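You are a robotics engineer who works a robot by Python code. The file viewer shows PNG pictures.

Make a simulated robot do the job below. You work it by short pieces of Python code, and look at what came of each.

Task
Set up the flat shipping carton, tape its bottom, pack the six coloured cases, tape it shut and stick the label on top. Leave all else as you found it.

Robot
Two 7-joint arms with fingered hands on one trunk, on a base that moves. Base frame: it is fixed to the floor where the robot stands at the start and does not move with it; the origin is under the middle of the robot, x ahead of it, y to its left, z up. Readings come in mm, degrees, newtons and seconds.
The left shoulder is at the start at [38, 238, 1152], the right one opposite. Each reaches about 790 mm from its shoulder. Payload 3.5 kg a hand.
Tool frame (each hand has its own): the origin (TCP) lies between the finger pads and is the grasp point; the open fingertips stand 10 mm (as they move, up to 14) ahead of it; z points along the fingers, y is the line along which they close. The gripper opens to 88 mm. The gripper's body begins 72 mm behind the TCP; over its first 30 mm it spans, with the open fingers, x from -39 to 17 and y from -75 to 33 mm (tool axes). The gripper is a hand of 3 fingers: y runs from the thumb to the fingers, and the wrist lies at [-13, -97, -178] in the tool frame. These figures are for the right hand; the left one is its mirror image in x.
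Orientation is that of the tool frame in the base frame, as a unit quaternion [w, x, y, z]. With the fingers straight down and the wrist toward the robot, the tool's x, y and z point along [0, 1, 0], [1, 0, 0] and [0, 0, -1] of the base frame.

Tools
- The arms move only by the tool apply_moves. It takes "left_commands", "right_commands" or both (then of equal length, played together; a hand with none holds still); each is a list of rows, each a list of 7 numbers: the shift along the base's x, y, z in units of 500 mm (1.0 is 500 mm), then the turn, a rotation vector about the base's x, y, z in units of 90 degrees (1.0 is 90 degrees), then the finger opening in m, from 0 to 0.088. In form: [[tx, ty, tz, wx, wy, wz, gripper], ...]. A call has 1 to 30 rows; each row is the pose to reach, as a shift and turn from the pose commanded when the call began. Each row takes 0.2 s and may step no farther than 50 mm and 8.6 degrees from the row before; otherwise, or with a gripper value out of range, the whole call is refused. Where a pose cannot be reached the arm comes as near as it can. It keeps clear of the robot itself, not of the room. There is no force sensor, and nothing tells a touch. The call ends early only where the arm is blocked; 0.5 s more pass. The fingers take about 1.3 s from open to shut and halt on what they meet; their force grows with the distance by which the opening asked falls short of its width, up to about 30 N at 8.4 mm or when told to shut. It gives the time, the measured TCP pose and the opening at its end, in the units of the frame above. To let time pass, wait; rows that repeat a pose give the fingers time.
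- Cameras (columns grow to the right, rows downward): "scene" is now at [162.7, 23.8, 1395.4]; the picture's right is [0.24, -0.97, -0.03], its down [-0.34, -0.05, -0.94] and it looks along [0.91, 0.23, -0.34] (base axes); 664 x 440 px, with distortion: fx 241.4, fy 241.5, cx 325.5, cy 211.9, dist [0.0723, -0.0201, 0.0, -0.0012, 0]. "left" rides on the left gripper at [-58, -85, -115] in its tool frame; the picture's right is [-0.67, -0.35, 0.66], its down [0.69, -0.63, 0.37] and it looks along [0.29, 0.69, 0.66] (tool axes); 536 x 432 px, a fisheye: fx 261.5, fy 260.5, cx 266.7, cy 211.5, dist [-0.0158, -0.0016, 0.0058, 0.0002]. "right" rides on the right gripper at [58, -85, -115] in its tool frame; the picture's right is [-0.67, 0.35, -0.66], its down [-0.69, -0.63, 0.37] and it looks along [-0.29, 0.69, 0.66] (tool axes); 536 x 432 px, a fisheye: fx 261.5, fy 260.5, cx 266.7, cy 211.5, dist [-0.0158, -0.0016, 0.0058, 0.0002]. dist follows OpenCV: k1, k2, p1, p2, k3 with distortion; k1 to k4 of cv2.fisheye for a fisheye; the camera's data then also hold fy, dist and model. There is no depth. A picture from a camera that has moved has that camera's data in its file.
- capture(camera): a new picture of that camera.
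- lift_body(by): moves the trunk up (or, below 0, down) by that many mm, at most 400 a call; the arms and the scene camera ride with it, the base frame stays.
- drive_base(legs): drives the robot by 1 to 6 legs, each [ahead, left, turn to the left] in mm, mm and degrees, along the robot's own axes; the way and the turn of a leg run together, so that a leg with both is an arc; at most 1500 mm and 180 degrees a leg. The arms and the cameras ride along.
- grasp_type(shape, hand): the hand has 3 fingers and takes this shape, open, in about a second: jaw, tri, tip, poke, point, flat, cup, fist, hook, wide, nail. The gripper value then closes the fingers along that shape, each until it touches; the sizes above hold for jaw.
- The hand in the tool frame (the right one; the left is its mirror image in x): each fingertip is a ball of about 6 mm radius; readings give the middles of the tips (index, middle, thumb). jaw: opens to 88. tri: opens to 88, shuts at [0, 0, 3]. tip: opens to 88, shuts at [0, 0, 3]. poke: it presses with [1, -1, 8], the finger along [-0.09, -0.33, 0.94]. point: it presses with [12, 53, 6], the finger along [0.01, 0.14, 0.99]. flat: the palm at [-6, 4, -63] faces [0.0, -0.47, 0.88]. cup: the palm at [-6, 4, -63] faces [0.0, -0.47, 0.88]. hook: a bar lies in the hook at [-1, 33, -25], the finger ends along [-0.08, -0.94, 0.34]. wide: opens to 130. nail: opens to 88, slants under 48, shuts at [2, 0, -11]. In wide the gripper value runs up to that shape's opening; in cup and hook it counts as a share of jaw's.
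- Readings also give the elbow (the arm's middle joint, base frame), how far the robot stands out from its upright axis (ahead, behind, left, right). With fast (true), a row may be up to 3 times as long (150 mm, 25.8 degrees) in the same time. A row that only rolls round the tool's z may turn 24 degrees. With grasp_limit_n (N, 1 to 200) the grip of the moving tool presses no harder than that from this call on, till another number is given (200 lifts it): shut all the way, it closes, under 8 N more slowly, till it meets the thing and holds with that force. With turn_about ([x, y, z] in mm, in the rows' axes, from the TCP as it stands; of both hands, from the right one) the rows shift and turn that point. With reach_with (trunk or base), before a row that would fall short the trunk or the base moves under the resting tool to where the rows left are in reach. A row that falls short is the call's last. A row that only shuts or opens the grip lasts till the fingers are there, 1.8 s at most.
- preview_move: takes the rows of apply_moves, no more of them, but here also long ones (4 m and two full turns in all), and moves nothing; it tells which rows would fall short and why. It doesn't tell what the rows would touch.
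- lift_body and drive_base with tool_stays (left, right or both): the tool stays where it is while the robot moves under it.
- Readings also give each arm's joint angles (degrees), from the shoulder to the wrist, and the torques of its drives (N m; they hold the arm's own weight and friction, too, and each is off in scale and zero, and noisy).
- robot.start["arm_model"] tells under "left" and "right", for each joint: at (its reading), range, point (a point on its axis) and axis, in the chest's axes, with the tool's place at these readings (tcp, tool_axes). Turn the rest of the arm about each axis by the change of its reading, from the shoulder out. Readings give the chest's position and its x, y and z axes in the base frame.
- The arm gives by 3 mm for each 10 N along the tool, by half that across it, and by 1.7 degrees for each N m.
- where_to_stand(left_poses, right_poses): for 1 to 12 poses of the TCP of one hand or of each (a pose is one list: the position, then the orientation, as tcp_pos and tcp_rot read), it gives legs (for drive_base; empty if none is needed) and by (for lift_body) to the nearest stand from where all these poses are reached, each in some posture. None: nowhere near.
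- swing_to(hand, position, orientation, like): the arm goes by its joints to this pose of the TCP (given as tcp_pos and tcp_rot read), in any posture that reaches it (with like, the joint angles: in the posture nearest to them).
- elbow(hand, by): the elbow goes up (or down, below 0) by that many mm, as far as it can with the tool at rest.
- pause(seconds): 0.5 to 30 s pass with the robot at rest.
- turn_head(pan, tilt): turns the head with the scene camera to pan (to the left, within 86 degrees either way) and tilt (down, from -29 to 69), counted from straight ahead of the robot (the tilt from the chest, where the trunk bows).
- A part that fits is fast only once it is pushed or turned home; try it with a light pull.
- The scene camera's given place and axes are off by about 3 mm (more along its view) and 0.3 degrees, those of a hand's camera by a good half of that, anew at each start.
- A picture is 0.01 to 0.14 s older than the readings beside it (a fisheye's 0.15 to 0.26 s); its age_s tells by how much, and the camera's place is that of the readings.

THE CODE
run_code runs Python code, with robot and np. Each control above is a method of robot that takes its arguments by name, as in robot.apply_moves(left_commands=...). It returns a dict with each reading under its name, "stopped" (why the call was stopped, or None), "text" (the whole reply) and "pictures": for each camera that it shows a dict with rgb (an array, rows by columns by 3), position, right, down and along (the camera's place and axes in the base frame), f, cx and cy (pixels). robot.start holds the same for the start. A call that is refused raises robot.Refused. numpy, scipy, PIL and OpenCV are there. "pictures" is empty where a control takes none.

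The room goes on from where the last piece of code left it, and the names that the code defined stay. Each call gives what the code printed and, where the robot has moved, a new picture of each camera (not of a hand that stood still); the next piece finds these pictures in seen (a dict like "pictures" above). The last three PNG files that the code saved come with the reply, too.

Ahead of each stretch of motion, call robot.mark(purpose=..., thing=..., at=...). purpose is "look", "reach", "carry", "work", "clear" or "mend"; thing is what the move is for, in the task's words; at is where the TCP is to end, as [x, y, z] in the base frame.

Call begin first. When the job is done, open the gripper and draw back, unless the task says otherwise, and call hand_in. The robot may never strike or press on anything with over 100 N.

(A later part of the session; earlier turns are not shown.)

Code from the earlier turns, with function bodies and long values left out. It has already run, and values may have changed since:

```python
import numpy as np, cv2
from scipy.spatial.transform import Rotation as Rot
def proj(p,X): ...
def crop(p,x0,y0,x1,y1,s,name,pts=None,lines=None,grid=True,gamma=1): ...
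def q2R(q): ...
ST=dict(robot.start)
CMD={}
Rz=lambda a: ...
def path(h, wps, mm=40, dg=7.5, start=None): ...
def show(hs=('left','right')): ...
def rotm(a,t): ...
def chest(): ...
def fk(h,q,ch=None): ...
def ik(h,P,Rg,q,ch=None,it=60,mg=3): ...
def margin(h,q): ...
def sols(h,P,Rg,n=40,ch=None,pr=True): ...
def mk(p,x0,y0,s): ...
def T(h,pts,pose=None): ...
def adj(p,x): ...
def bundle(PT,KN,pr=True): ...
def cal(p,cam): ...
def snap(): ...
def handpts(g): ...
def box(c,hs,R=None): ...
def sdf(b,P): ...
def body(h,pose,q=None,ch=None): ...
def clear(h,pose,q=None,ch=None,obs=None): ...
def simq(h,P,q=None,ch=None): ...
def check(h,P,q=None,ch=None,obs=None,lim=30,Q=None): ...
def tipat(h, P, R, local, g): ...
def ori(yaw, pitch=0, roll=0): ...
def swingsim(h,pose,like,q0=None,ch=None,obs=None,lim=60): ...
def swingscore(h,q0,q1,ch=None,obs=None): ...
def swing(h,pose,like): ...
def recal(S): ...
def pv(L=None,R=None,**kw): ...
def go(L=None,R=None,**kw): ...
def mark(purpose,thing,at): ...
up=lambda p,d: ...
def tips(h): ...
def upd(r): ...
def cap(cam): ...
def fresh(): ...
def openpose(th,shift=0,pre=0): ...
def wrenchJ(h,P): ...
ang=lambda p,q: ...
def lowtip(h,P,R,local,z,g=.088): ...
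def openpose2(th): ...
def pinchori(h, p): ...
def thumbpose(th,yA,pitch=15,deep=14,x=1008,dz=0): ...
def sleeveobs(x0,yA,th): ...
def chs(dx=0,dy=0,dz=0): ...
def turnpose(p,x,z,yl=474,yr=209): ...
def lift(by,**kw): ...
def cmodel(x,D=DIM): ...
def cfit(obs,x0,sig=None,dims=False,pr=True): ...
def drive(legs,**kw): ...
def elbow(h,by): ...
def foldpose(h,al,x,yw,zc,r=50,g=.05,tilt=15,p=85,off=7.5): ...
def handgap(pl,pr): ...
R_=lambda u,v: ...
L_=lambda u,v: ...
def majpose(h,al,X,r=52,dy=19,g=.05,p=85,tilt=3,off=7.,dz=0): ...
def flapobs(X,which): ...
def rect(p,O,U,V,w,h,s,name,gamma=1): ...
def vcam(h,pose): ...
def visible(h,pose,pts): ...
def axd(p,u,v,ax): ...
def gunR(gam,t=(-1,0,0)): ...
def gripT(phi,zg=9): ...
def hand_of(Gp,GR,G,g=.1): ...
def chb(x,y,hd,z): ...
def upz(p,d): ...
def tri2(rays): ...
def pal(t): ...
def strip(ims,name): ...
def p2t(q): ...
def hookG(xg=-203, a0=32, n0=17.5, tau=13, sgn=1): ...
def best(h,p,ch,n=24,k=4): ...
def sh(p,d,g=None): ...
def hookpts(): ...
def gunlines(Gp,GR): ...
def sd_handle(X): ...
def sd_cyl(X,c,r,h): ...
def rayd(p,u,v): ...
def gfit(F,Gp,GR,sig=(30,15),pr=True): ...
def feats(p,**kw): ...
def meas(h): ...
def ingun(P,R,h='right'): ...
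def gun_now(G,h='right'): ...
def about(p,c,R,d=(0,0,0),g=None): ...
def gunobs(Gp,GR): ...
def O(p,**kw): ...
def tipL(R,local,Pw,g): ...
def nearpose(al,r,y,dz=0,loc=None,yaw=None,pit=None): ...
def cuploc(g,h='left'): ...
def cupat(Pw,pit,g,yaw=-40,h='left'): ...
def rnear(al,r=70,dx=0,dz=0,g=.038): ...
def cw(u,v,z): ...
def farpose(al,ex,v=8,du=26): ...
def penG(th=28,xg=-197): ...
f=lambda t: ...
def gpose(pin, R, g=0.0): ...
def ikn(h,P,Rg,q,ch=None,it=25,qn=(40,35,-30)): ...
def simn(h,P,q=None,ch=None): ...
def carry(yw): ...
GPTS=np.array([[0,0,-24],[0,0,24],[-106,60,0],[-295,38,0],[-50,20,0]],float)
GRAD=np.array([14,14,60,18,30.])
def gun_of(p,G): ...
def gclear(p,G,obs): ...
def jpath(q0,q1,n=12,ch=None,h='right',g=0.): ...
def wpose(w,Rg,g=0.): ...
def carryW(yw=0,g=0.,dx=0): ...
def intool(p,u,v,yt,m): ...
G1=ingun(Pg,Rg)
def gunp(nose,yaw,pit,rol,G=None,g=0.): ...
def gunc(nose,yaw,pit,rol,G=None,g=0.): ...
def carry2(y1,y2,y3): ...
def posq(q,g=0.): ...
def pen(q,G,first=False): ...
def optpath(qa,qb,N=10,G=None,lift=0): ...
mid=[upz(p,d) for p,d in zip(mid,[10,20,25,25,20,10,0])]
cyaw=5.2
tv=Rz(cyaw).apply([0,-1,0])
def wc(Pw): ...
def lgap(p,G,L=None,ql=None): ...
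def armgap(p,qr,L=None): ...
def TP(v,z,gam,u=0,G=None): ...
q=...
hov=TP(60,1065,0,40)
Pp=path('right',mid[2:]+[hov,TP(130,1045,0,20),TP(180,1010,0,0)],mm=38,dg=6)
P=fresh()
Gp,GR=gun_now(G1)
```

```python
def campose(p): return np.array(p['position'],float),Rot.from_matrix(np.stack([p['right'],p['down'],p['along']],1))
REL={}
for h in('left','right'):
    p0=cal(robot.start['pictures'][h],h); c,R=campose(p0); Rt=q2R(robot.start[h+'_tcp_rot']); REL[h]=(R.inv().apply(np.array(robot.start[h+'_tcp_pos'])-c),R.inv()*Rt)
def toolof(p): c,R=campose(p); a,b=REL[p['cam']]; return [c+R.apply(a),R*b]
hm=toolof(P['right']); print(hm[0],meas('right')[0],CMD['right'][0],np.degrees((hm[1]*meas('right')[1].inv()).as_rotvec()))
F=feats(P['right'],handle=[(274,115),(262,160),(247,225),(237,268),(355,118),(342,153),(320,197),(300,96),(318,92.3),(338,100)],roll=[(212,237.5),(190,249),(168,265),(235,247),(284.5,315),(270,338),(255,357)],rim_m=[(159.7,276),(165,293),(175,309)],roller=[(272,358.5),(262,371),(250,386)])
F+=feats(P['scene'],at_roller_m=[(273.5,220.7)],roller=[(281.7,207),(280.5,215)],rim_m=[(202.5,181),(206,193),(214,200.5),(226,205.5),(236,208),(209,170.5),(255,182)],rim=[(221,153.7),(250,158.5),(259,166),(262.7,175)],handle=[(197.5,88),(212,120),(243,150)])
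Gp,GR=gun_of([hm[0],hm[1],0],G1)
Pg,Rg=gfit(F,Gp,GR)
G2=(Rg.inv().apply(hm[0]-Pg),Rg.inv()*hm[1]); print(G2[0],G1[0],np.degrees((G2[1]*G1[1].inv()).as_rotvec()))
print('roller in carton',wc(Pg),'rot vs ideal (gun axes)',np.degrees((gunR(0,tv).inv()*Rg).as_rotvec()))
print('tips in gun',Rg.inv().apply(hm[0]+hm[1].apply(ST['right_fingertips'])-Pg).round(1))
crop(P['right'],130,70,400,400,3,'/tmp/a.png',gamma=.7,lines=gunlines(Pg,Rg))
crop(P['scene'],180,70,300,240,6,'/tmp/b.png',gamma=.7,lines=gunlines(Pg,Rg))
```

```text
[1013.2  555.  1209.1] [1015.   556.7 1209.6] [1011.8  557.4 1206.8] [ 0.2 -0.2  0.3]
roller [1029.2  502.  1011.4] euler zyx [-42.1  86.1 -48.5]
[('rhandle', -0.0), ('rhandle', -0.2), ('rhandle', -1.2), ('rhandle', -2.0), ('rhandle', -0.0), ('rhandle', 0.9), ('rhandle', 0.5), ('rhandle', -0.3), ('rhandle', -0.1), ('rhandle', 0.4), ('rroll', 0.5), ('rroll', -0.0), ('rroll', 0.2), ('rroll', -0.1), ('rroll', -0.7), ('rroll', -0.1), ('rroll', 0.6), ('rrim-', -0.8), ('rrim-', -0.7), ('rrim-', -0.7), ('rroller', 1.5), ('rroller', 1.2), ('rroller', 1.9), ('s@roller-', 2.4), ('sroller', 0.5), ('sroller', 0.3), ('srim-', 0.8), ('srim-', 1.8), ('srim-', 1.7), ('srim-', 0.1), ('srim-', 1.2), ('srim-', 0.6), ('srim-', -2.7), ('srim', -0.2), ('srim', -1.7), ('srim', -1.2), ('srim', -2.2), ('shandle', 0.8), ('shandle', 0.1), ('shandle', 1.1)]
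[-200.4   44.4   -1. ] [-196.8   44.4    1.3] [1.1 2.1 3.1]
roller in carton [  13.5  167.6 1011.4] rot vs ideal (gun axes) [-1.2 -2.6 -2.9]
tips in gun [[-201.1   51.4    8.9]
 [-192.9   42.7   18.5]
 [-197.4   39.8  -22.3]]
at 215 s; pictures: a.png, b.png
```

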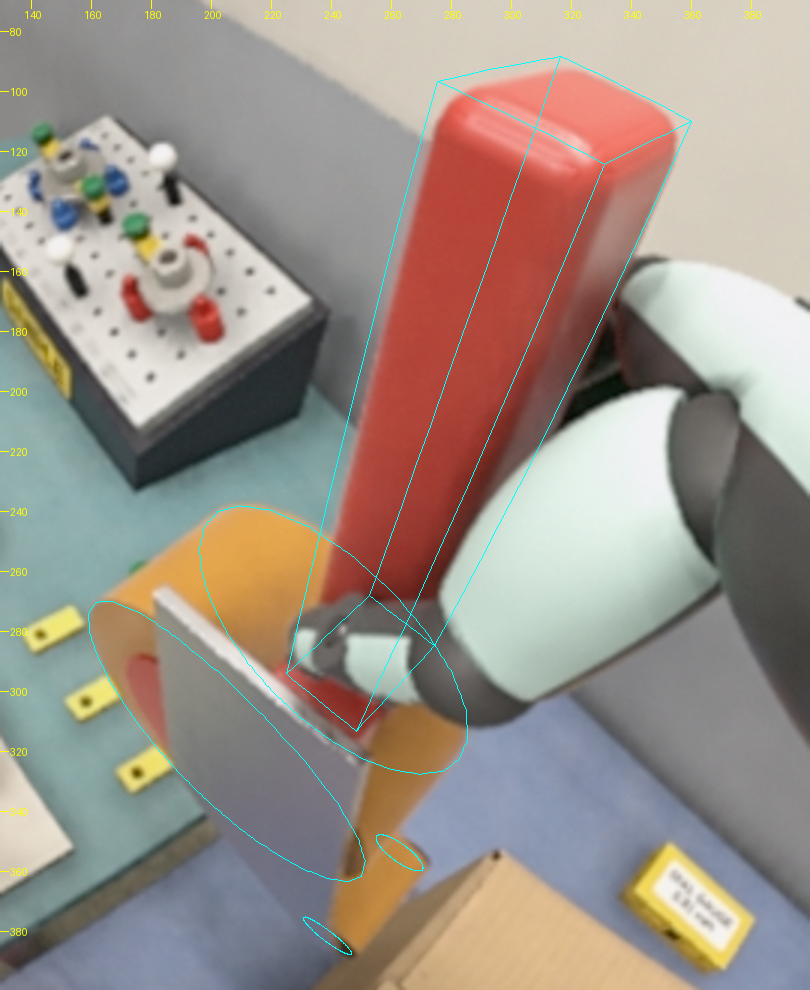

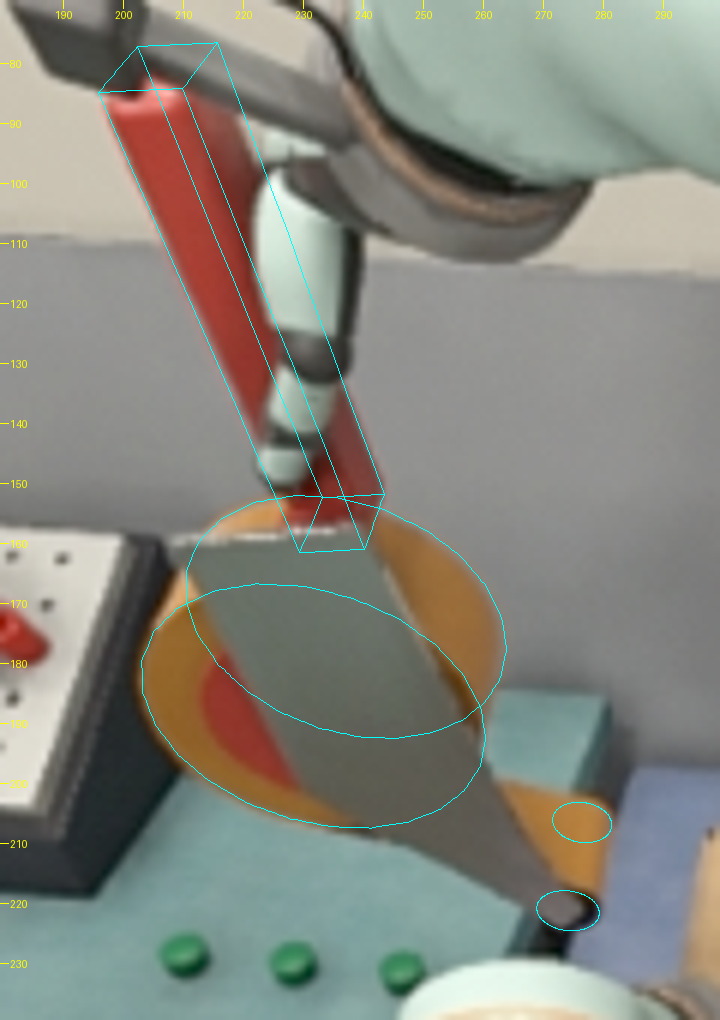

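```python
G1old=G1; G1=G2
Pp=path('right',[TP(162,950,0),TP(156,912,0),TP(146,905,0)+[6],TP(135,905,0)+[4]],mm=30,dg=4)
mark('work','tape gun on the carton bottom',Pp[-1][0])
r=go(R=Pp); show(['left'])
print(ST['right_fingertips'])
def gview(G=None,s=True):
    global P,hm,Gp,GR
    P=fresh(); hm=toolof(P['right']); Gp,GR=gun_of([hm[0],hm[1],0],G or G1); print('roller by hand pose',wc(Gp).round(1))
    top=[cw(u,v,955.5) for u,v in((-93,131.5),(93,131.5),(93,-131.5),(-93,-131.5),(-93,131.5))]
    crop(P['right'],150,225,390,432,5,'/tmp/a.png',gamma=.7,lines=gunlines(Gp,GR)[:4]+[top])
    c=proj(P['scene'],[Gp])[0].astype(int)
    crop(P['scene'],c[0]-90,max(0,c[1]-110),c[0]+90,c[1]+60,6,'/tmp/b.png',gamma=.7,lines=gunlines(Gp,GR)[:4]+[top])
gview()
```

```text
right pos [1012.9  515.7 1105.3] err [-0.8  3.4 -0.1] [0.8 0.  0. ] w 20.9 q [ 86.9  20.3 -60.8  84.6  78.  -65.5  90.8] elbow [ 869.   105.3 1198.3]
base [516.6, 332.4, 0.1] chest [512.1, 334.9, 1210.3] t 217.1
left pos [982.7 382.6 922.7] err [0.7 0.4 4.9] [-0.7 -0.9 -0.4] w 42.3 q [ 25.9  23.6 -31.5 116.9  42.9 -78.9  39.1] elbow [692.5 668.6 952.2]
base [516.6, 332.4, 0.1] chest [512.1, 334.9, 1210.3] t 217.1
[[3.5, 11.5, 1.9], [-8.4, 18.3, 3.3], [0.3, -21.8, 2.6]]
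roller by hand pose [  1.3 140.6 907.6]
at 217 s; pictures: scene, right, a.png, b.png
```

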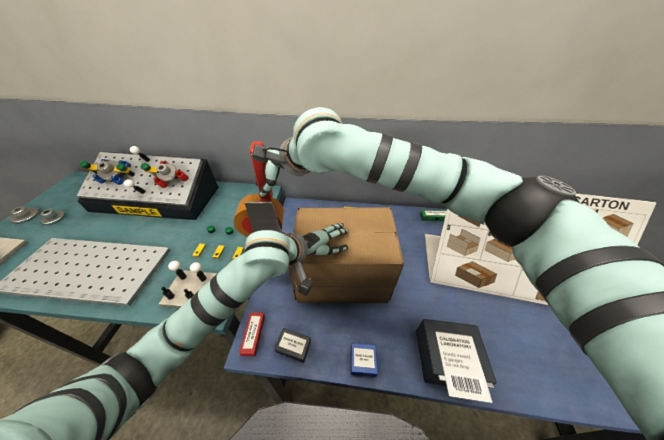

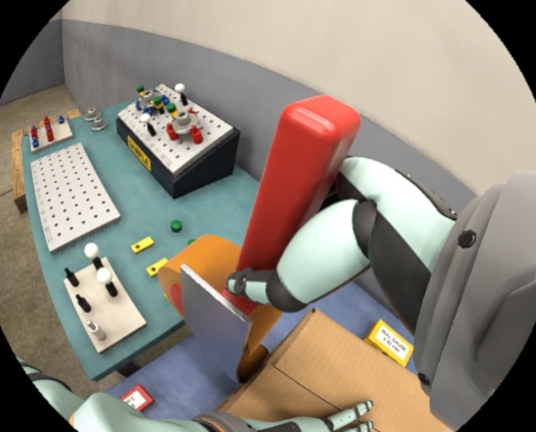

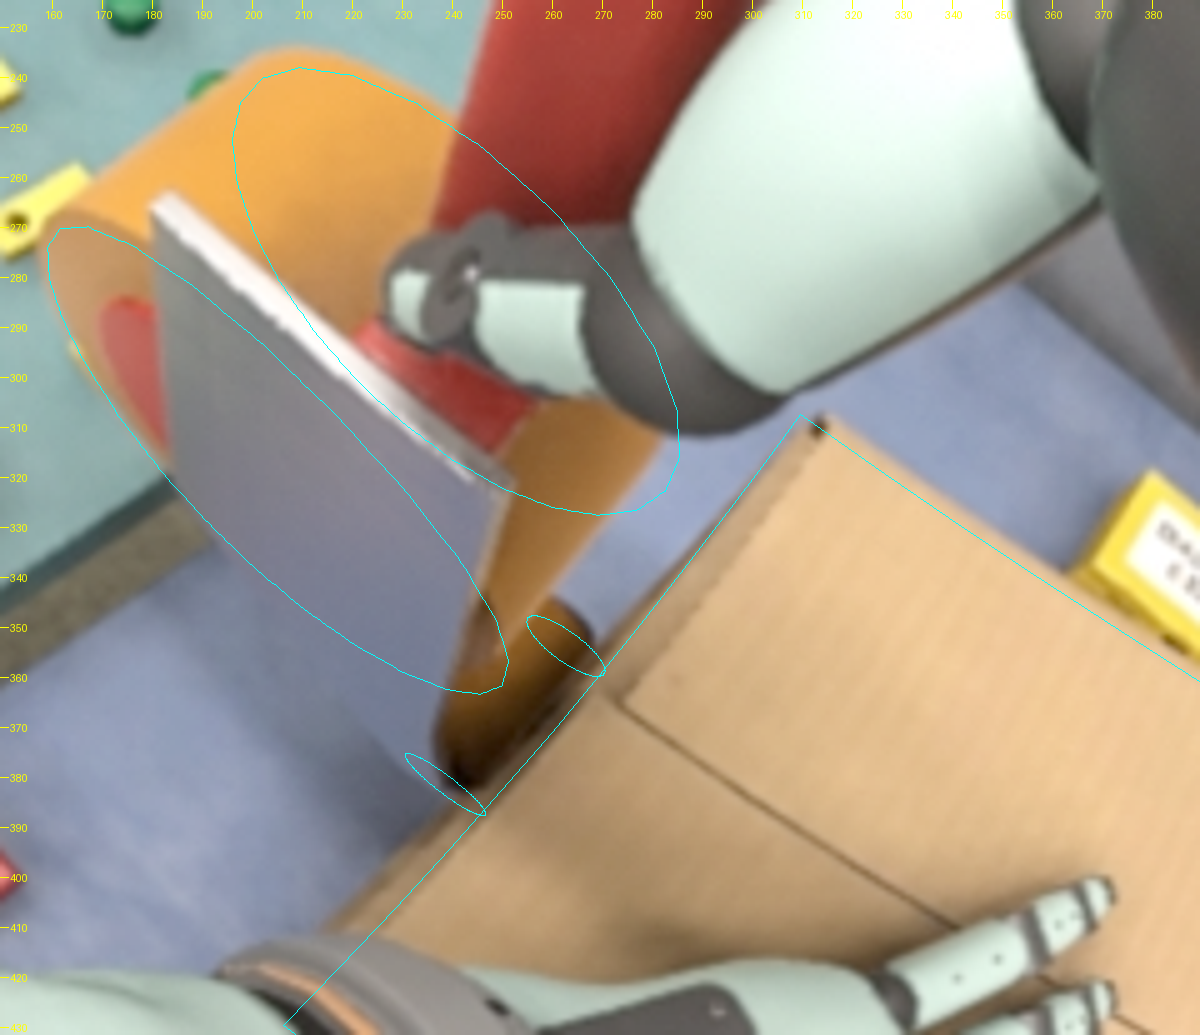

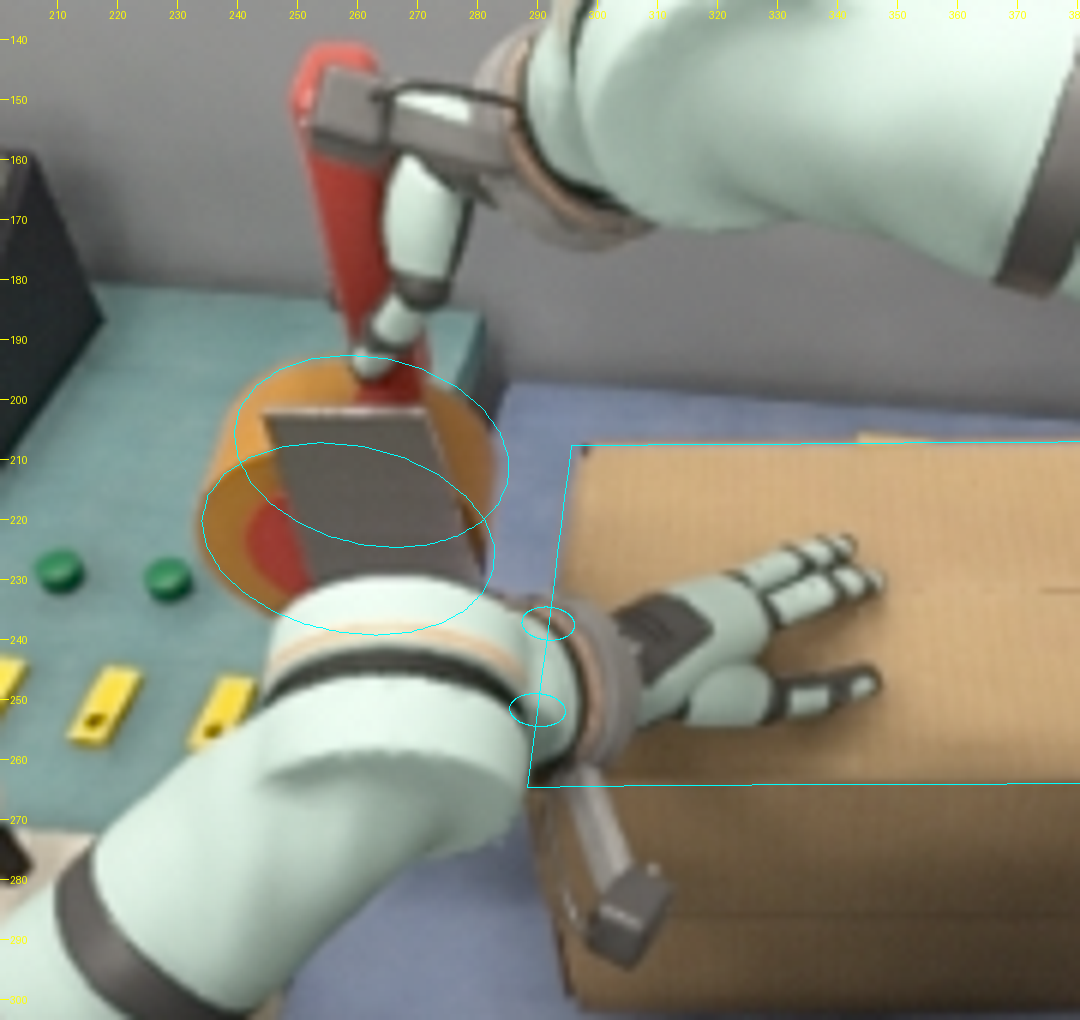

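```python
Pp=path('right',[TP(129,903,0)+[3],TP(129,938,0)+[7]],mm=30,dg=4)
r=go(R=Pp); show(['left'])
print(ST['right_fingertips'])
gview()
```

```text
right pos [1015.   509.7 1137.7] err [ 0.8  3.3 -0.7] [ 1.2  0.2 -0. ] w 20.9 q [ 89.7  21.9 -58.9  84.6  82.6 -67.7  90.3] elbow [ 874.2  101.2 1215.9]
base [516.6, 332.4, 0.1] chest [512.0, 334.9, 1210.3] t 219.2
left pos [982.5 382.4 922.6] err [0.5 0.2 4.8] [-0.6 -0.8 -0.5] w 41.2 q [ 25.9  23.6 -31.5 116.9  42.9 -78.8  39. ] elbow [692.5 668.6 952.2]
base [516.6, 332.4, 0.1] chest [512.0, 334.9, 1210.3] t 219.2
[[5.1, 12.7, 2.2], [-8.1, 18.9, 3.7], [0.0, -19.3, 1.9]]
roller by hand pose [  1.3 135.9 937.9]
at 219 s; pictures: scene, right, a.png, b.png
```

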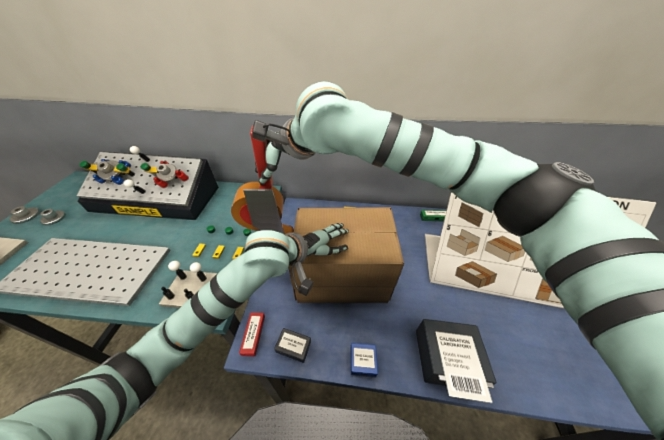

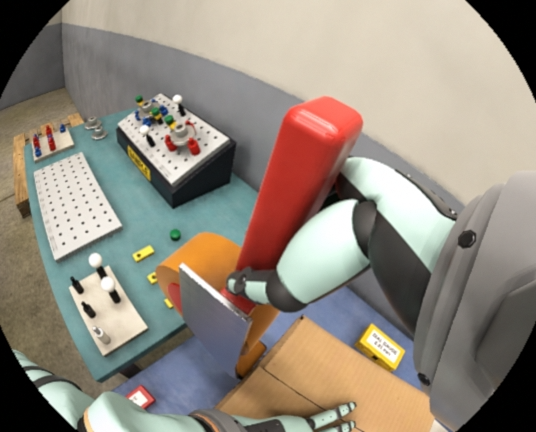

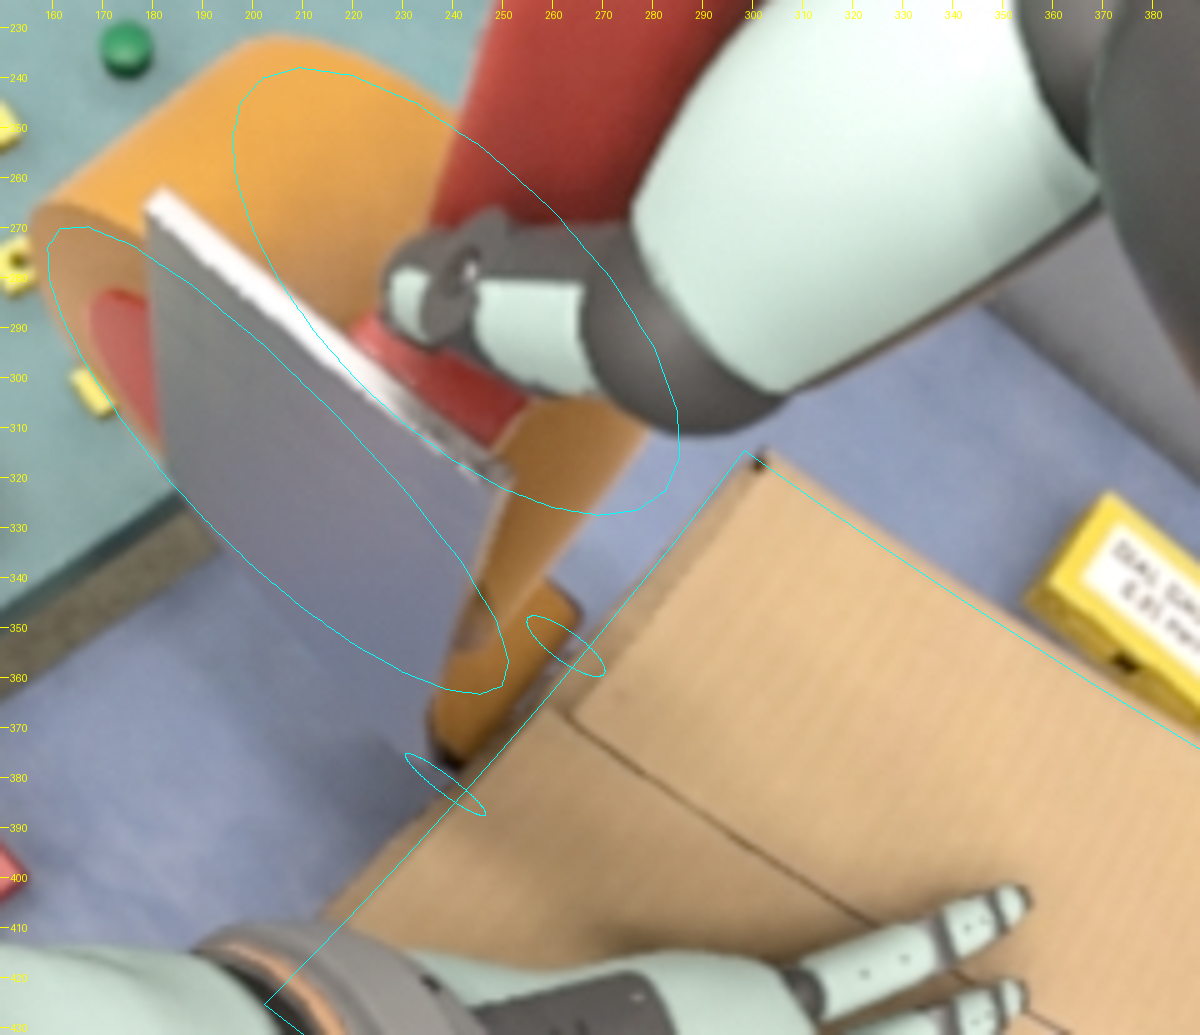

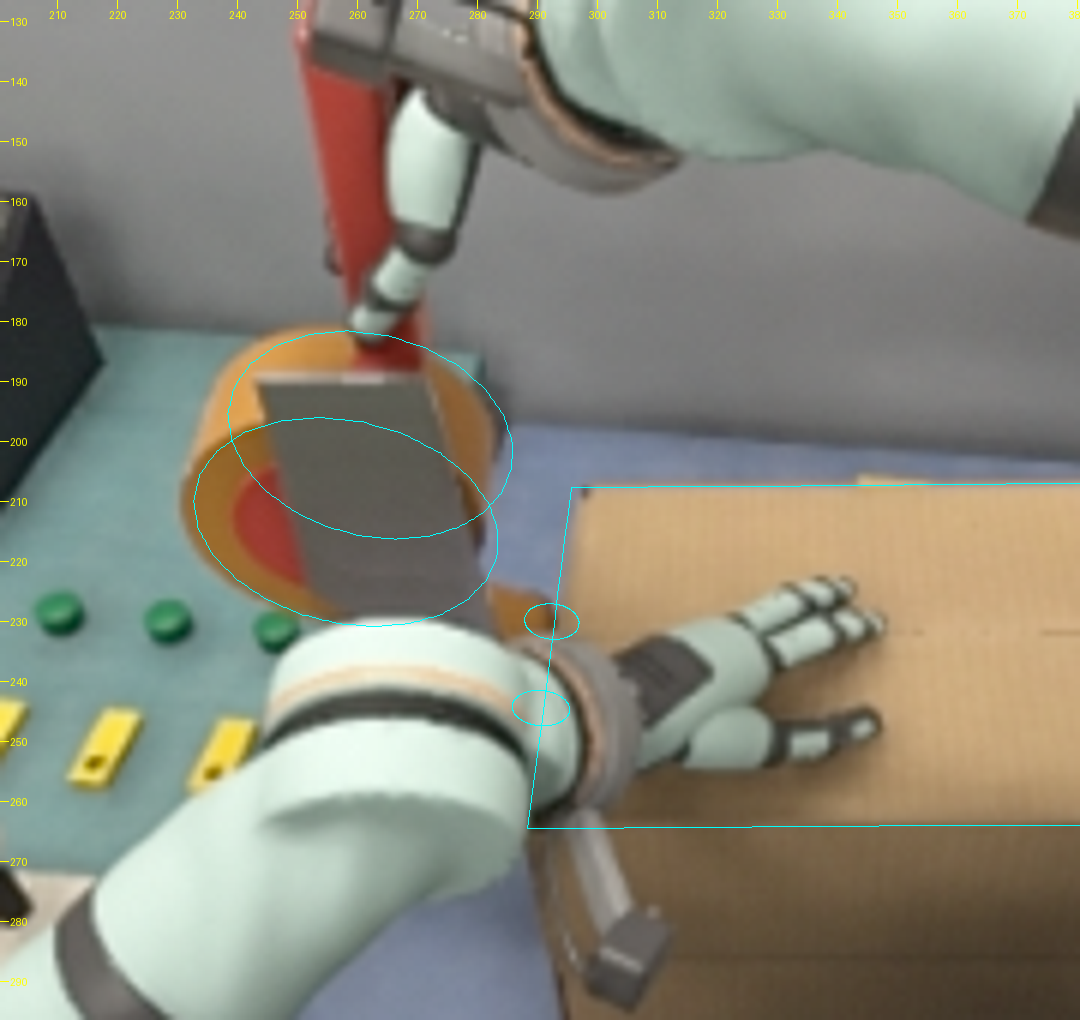

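```python
crop(P['right'],255,80,375,200,5,'/tmp/c.png',gamma=.7)
crop(P['right'],150,225,310,400,6,'/tmp/b.png',gamma=.6)
```

```text
at 219 s; pictures: c.png, b.png
```

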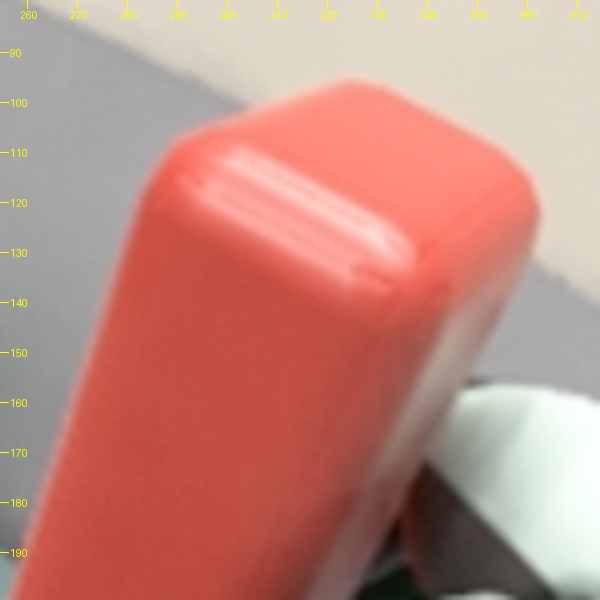

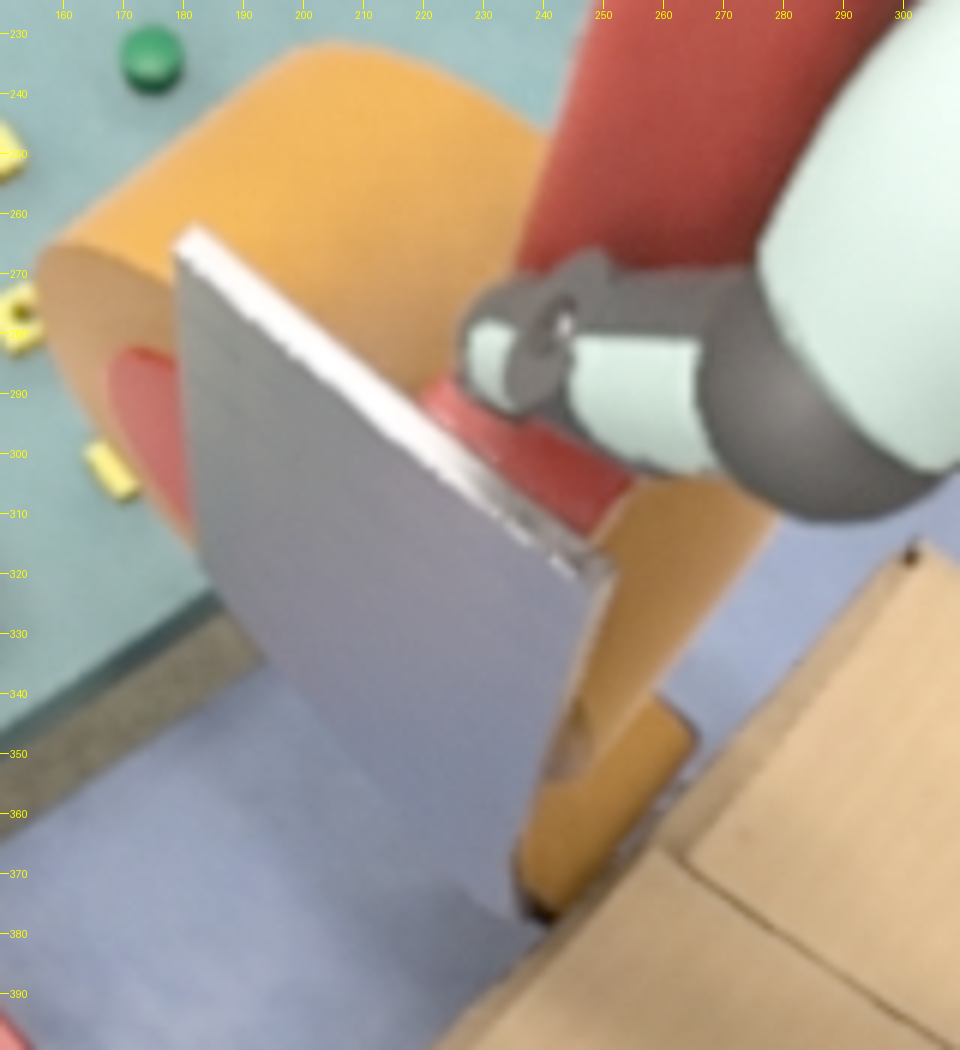

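```python
F=feats(P['right'],handle=[(282.5,119),(269,160),(247.5,225),(235.5,268),(362.3,123),(347,157),(325,197),(305,102.3),(325,95.5),(345,103.5)],roll=[(206,231.5),(184,244.5),(164,261.5),(230,240),(279.5,310),(266,330),(251,349)],rim_m=[(155.3,272),(161,290),(175,311)],roller=[(265.5,349),(256,360.5),(243.5,376.5)])
F+=feats(P['scene'],rim_m=[(230.5,210),(234,220),(243,227)],rim=[(258,181),(280,191),(283,197)],handle=[(251.5,138),(257,170)])
Pg,Rg=gfit(F,Gp,GR)
G3=(Rg.inv().apply(hm[0]-Pg),Rg.inv()*hm[1]); print(G3[0],G1[0],np.degrees((G3[1]*G1[1].inv()).as_rotvec()))
print('roller in carton',wc(Pg),'rot vs ideal (gun axes)',np.degrees((gunR(0,tv).inv()*Rg).as_rotvec()))
print('tips in gun',Rg.inv().apply(hm[0]+hm[1].apply(ST['right_fingertips'])-Pg).round(1))
print('cmd roller by G3',wc(gun_of(CMD['right'],G3)[0]))
crop(P['right'],225,330,285,390,16,'/tmp/b.png',gamma=.6)
```

```text
roller [1024.5  482.   936.1] euler zyx [85.4 85.5 77.4]
[('rhandle', 1.2), ('rhandle', 0.9), ('rhandle', 0.4), ('rhandle', -1.1), ('rhandle', -0.7), ('rhandle', 0.2), ('rhandle', 0.6), ('rhandle', 0.0), ('rhandle', 0.1), ('rhandle', 0.6), ('rroll', 0.9), ('rroll', 0.1), ('rroll', -0.5), ('rroll', 0.4), ('rroll', -1.1), ('rroll', -1.0), ('rroll', -1.1), ('rrim-', -0.7), ('rrim-', -0.0), ('rrim-', 0.8), ('rroller', 0.8), ('rroller', -0.4), ('rroller', -0.2), ('srim-', -0.6), ('srim-', 0.7), ('srim-', 1.7), ('srim', -0.1), ('srim', 1.2), ('srim', 0.9), ('shandle', -1.2), ('shandle', -1.4)]
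[-200.4   43.8   -2.1] [-200.4   44.4   -1. ] [ 2.7  0.8 -3.3]
roller in carton [  7.  148.2 936.1] rot vs ideal (gun axes) [-2.7 -0.9  4.5]
tips in gun [[-201.    52.2    8.9]
 [-193.6   43.1   17.6]
 [-198.4   40.1  -21. ]]
cmd roller by G3 [  5.8 141.2 936. ]
at 219 s; pictures: b.png
```

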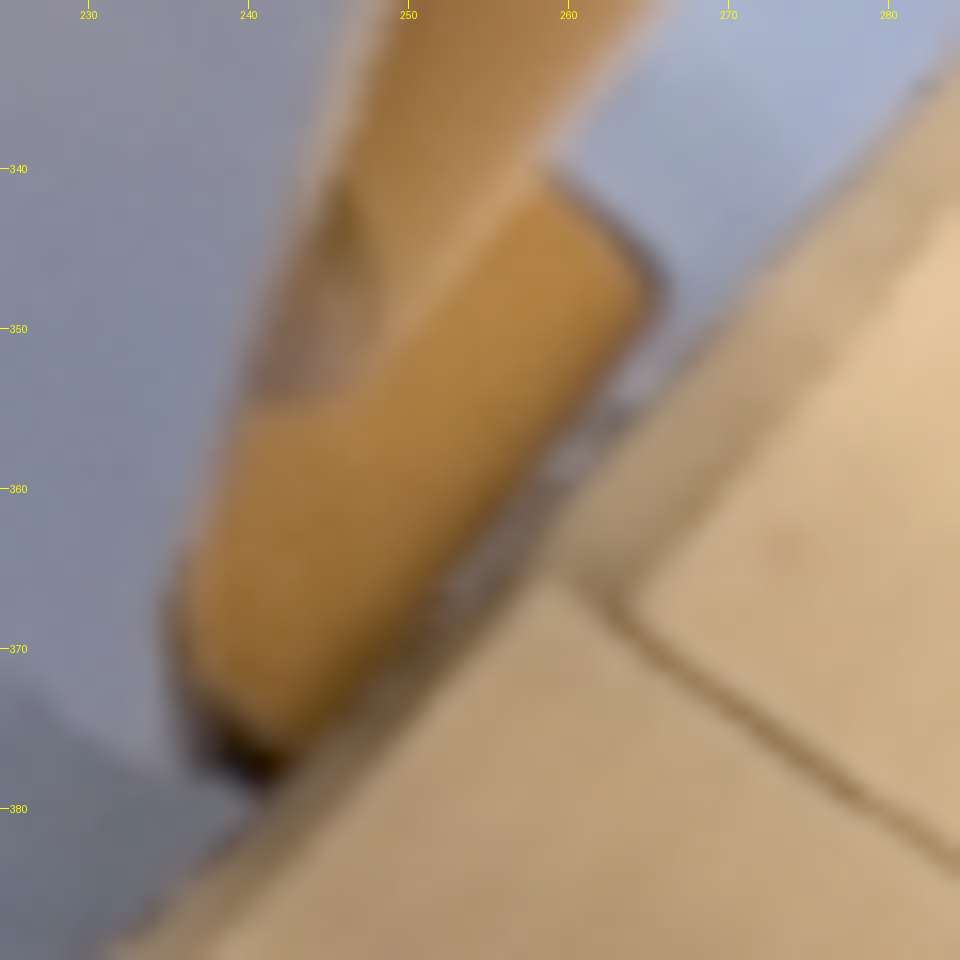

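```python
G1=G3
W=[TP(141,950,7,2)+[7],TP(137,960,11,1)+[7],TP(128,964.5,15,0)+[7],TP(112,965,18,0)+[8]]
for w in W: print(lgap(w[:3],G1))
Pp=path('right',W,mm=30,dg=3)
r=go(R=Pp); show(['left'])
print(ST['right_fingertips'])
gview()
```

```text
(29, 'ring', [-106.0, 60.0, 0.0])
(27, 'ring', [-106.0, 60.0, 0.0])
(22, 'ring', [-106.0, 60.0, 0.0])
(16, 'palm', [-50.0, 20.0, 0.0])
right pos [1021.8  424.  1169.4] err [ 1.3 -1.   0.3] [-0.2 -0.  -0.3] w 21.4 q [ 78.6  37.3 -50.4  99.4  83.3 -59.8  90.1] elbow [ 855.6    7.7 1189.4]
base [516.6, 332.4, 0.1] chest [512.0, 333.9, 1210.3] t 223.3
left pos [982.6 382.2 922.4] err [0.6 0.  4.6] [-0.5 -0.8 -0.2] w 41.5 q [ 25.9  23.6 -31.5 116.9  42.8 -78.9  39.1] elbow [691.7 668.1 956.3]
base [516.6, 332.4, 0.1] chest [512.0, 333.9, 1210.3] t 223.3
[[3.8, 11.6, 1.6], [-8.8, 19.0, 3.6], [0.0, -19.3, 1.9]]
roller by hand pose [  1.5 110.6 966.6]
at 223 s; pictures: scene, right, a.png, b.png
```

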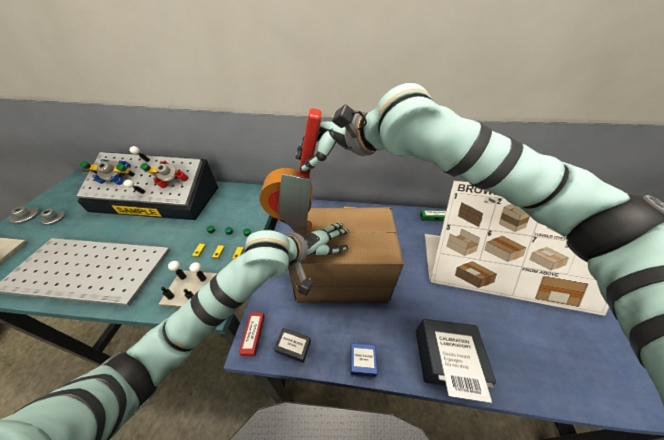

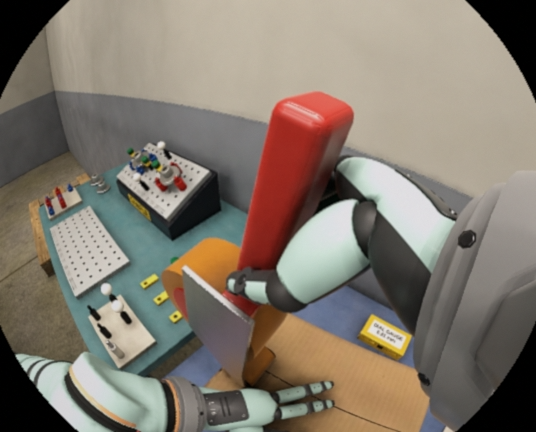

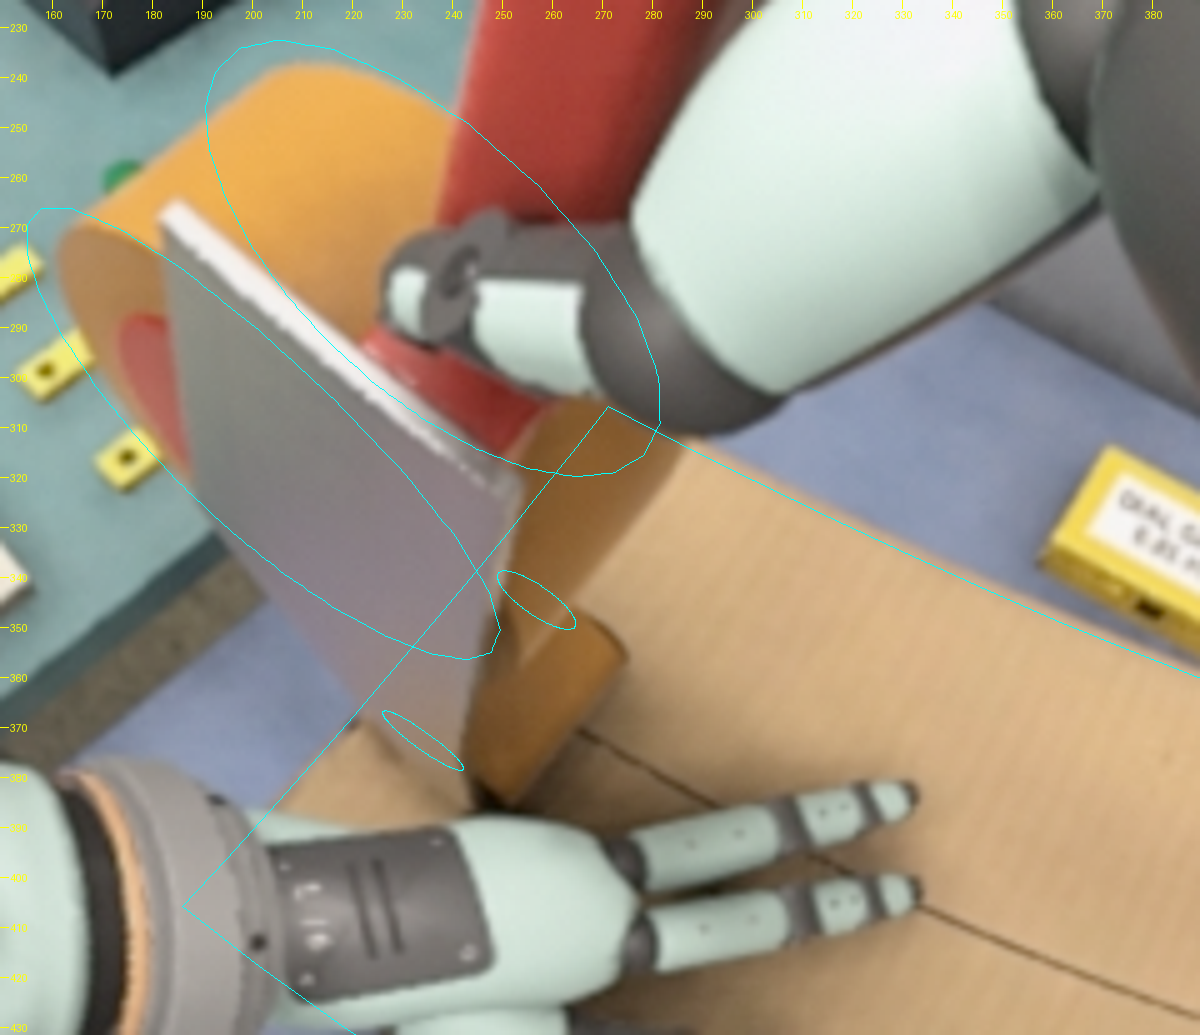

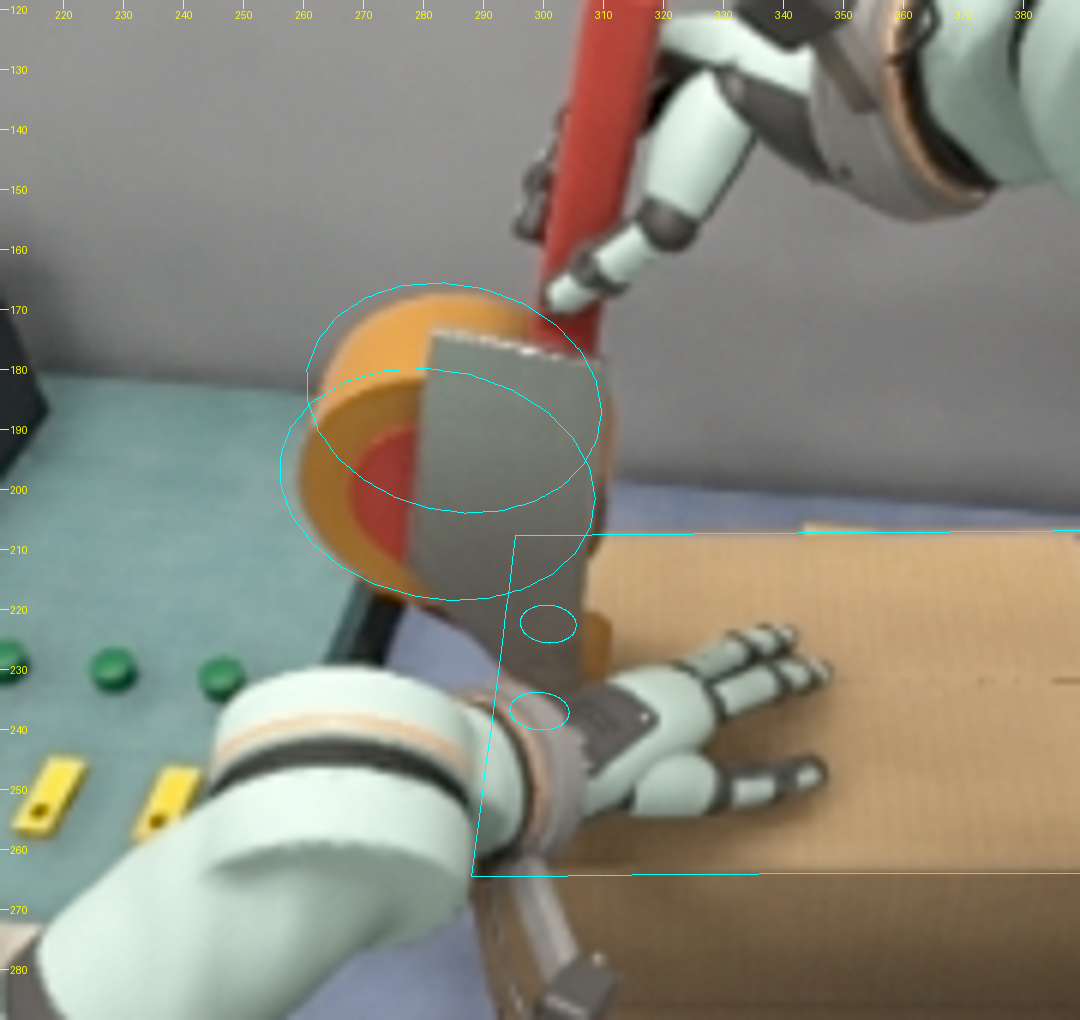

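```python
crop(P['left'],100,120,380,432,4,'/tmp/a.png',gamma=.7)
crop(P['right'],190,330,290,410,10,'/tmp/b.png',gamma=.7)
```

```text
at 223 s; pictures: a.png, b.png
```

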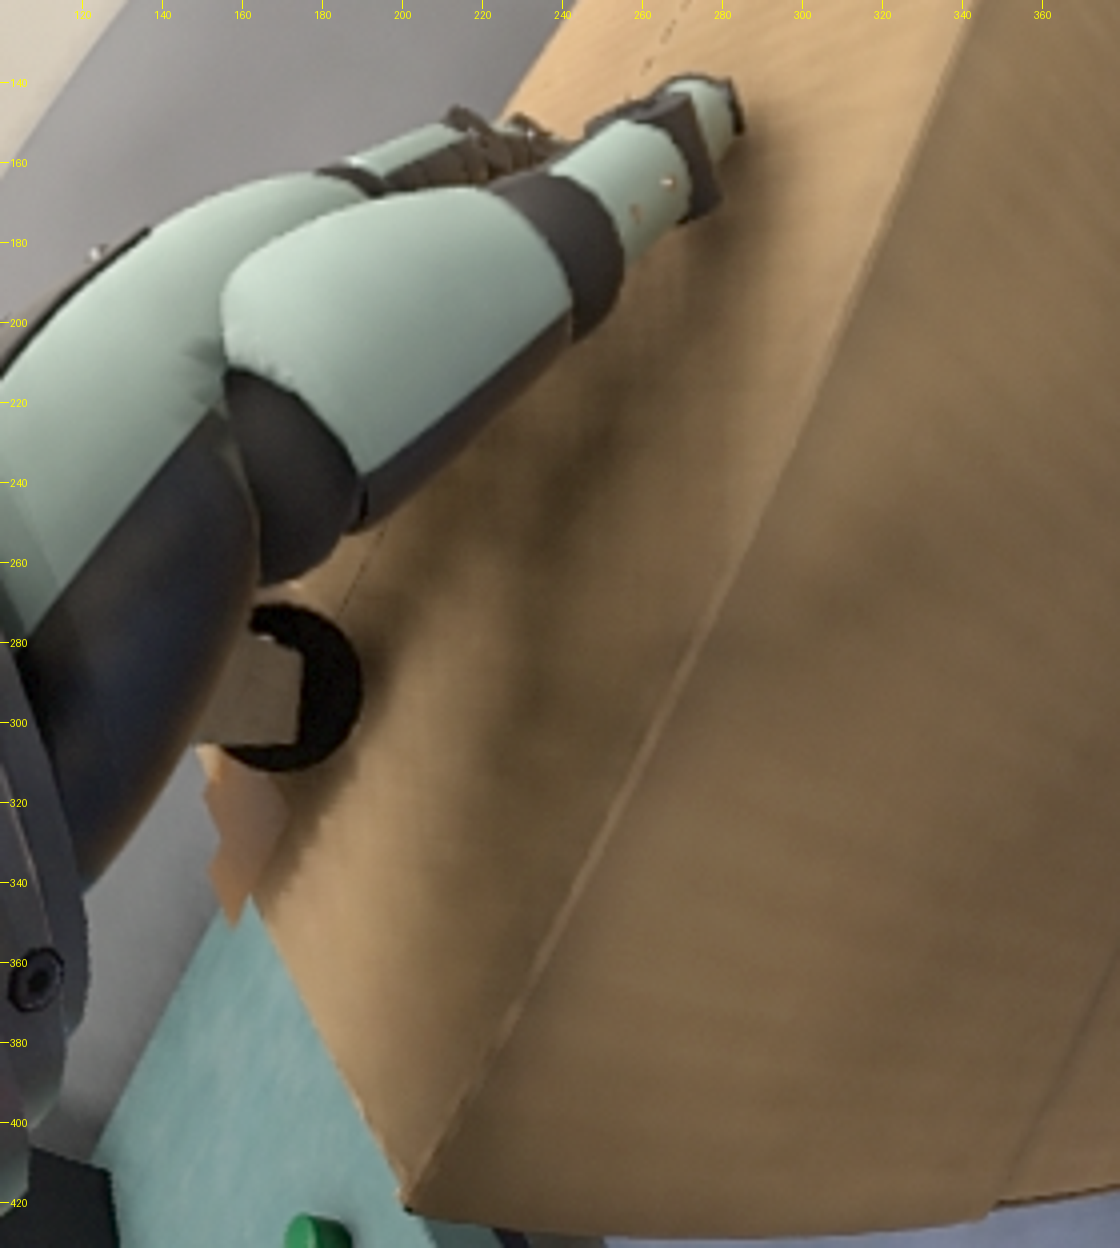

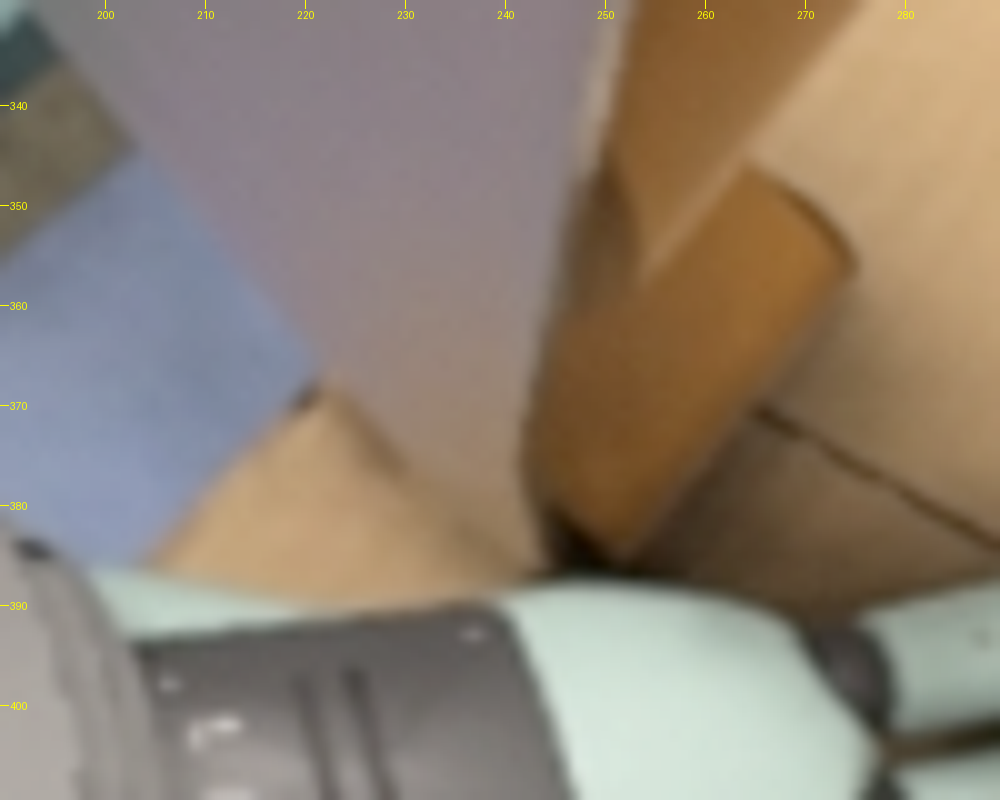

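```python
L1=[[cw(u,131.5,955.5),cw(u,80,955.5)] for u in(-24,24)]+[[cw(-24,131.5,955.5),cw(24,131.5,955.5)]]
crop(P['left'],135,260,215,365,11,'/tmp/a.png',gamma=.8)
crop(P['left'],135,260,215,365,11,'/tmp/b.png',gamma=.8,lines=L1)
print(wc(P['left']['position']))
for nm,uv in dict(roller_c=(168.5,291)).items():
    c=np.array(P['left']['position']); d=rayd(P['left'],*uv)
    for u0 in(-20,-25):
        cc=wc(c); dd=Rz(-cyaw).apply(d); t=(u0-cc[0])/dd[0]; print(nm,(cc+t*dd).round(1), 'px/mm',261/t)
```

```text
[-168.5   78.3 1009.6]
roller_c [-20.   96.7 964.8] px/mm 1.6707019969538934
roller_c [-25.   96.1 966.3] px/mm 1.7289077303310558
at 223 s; pictures: a.png, b.png
```

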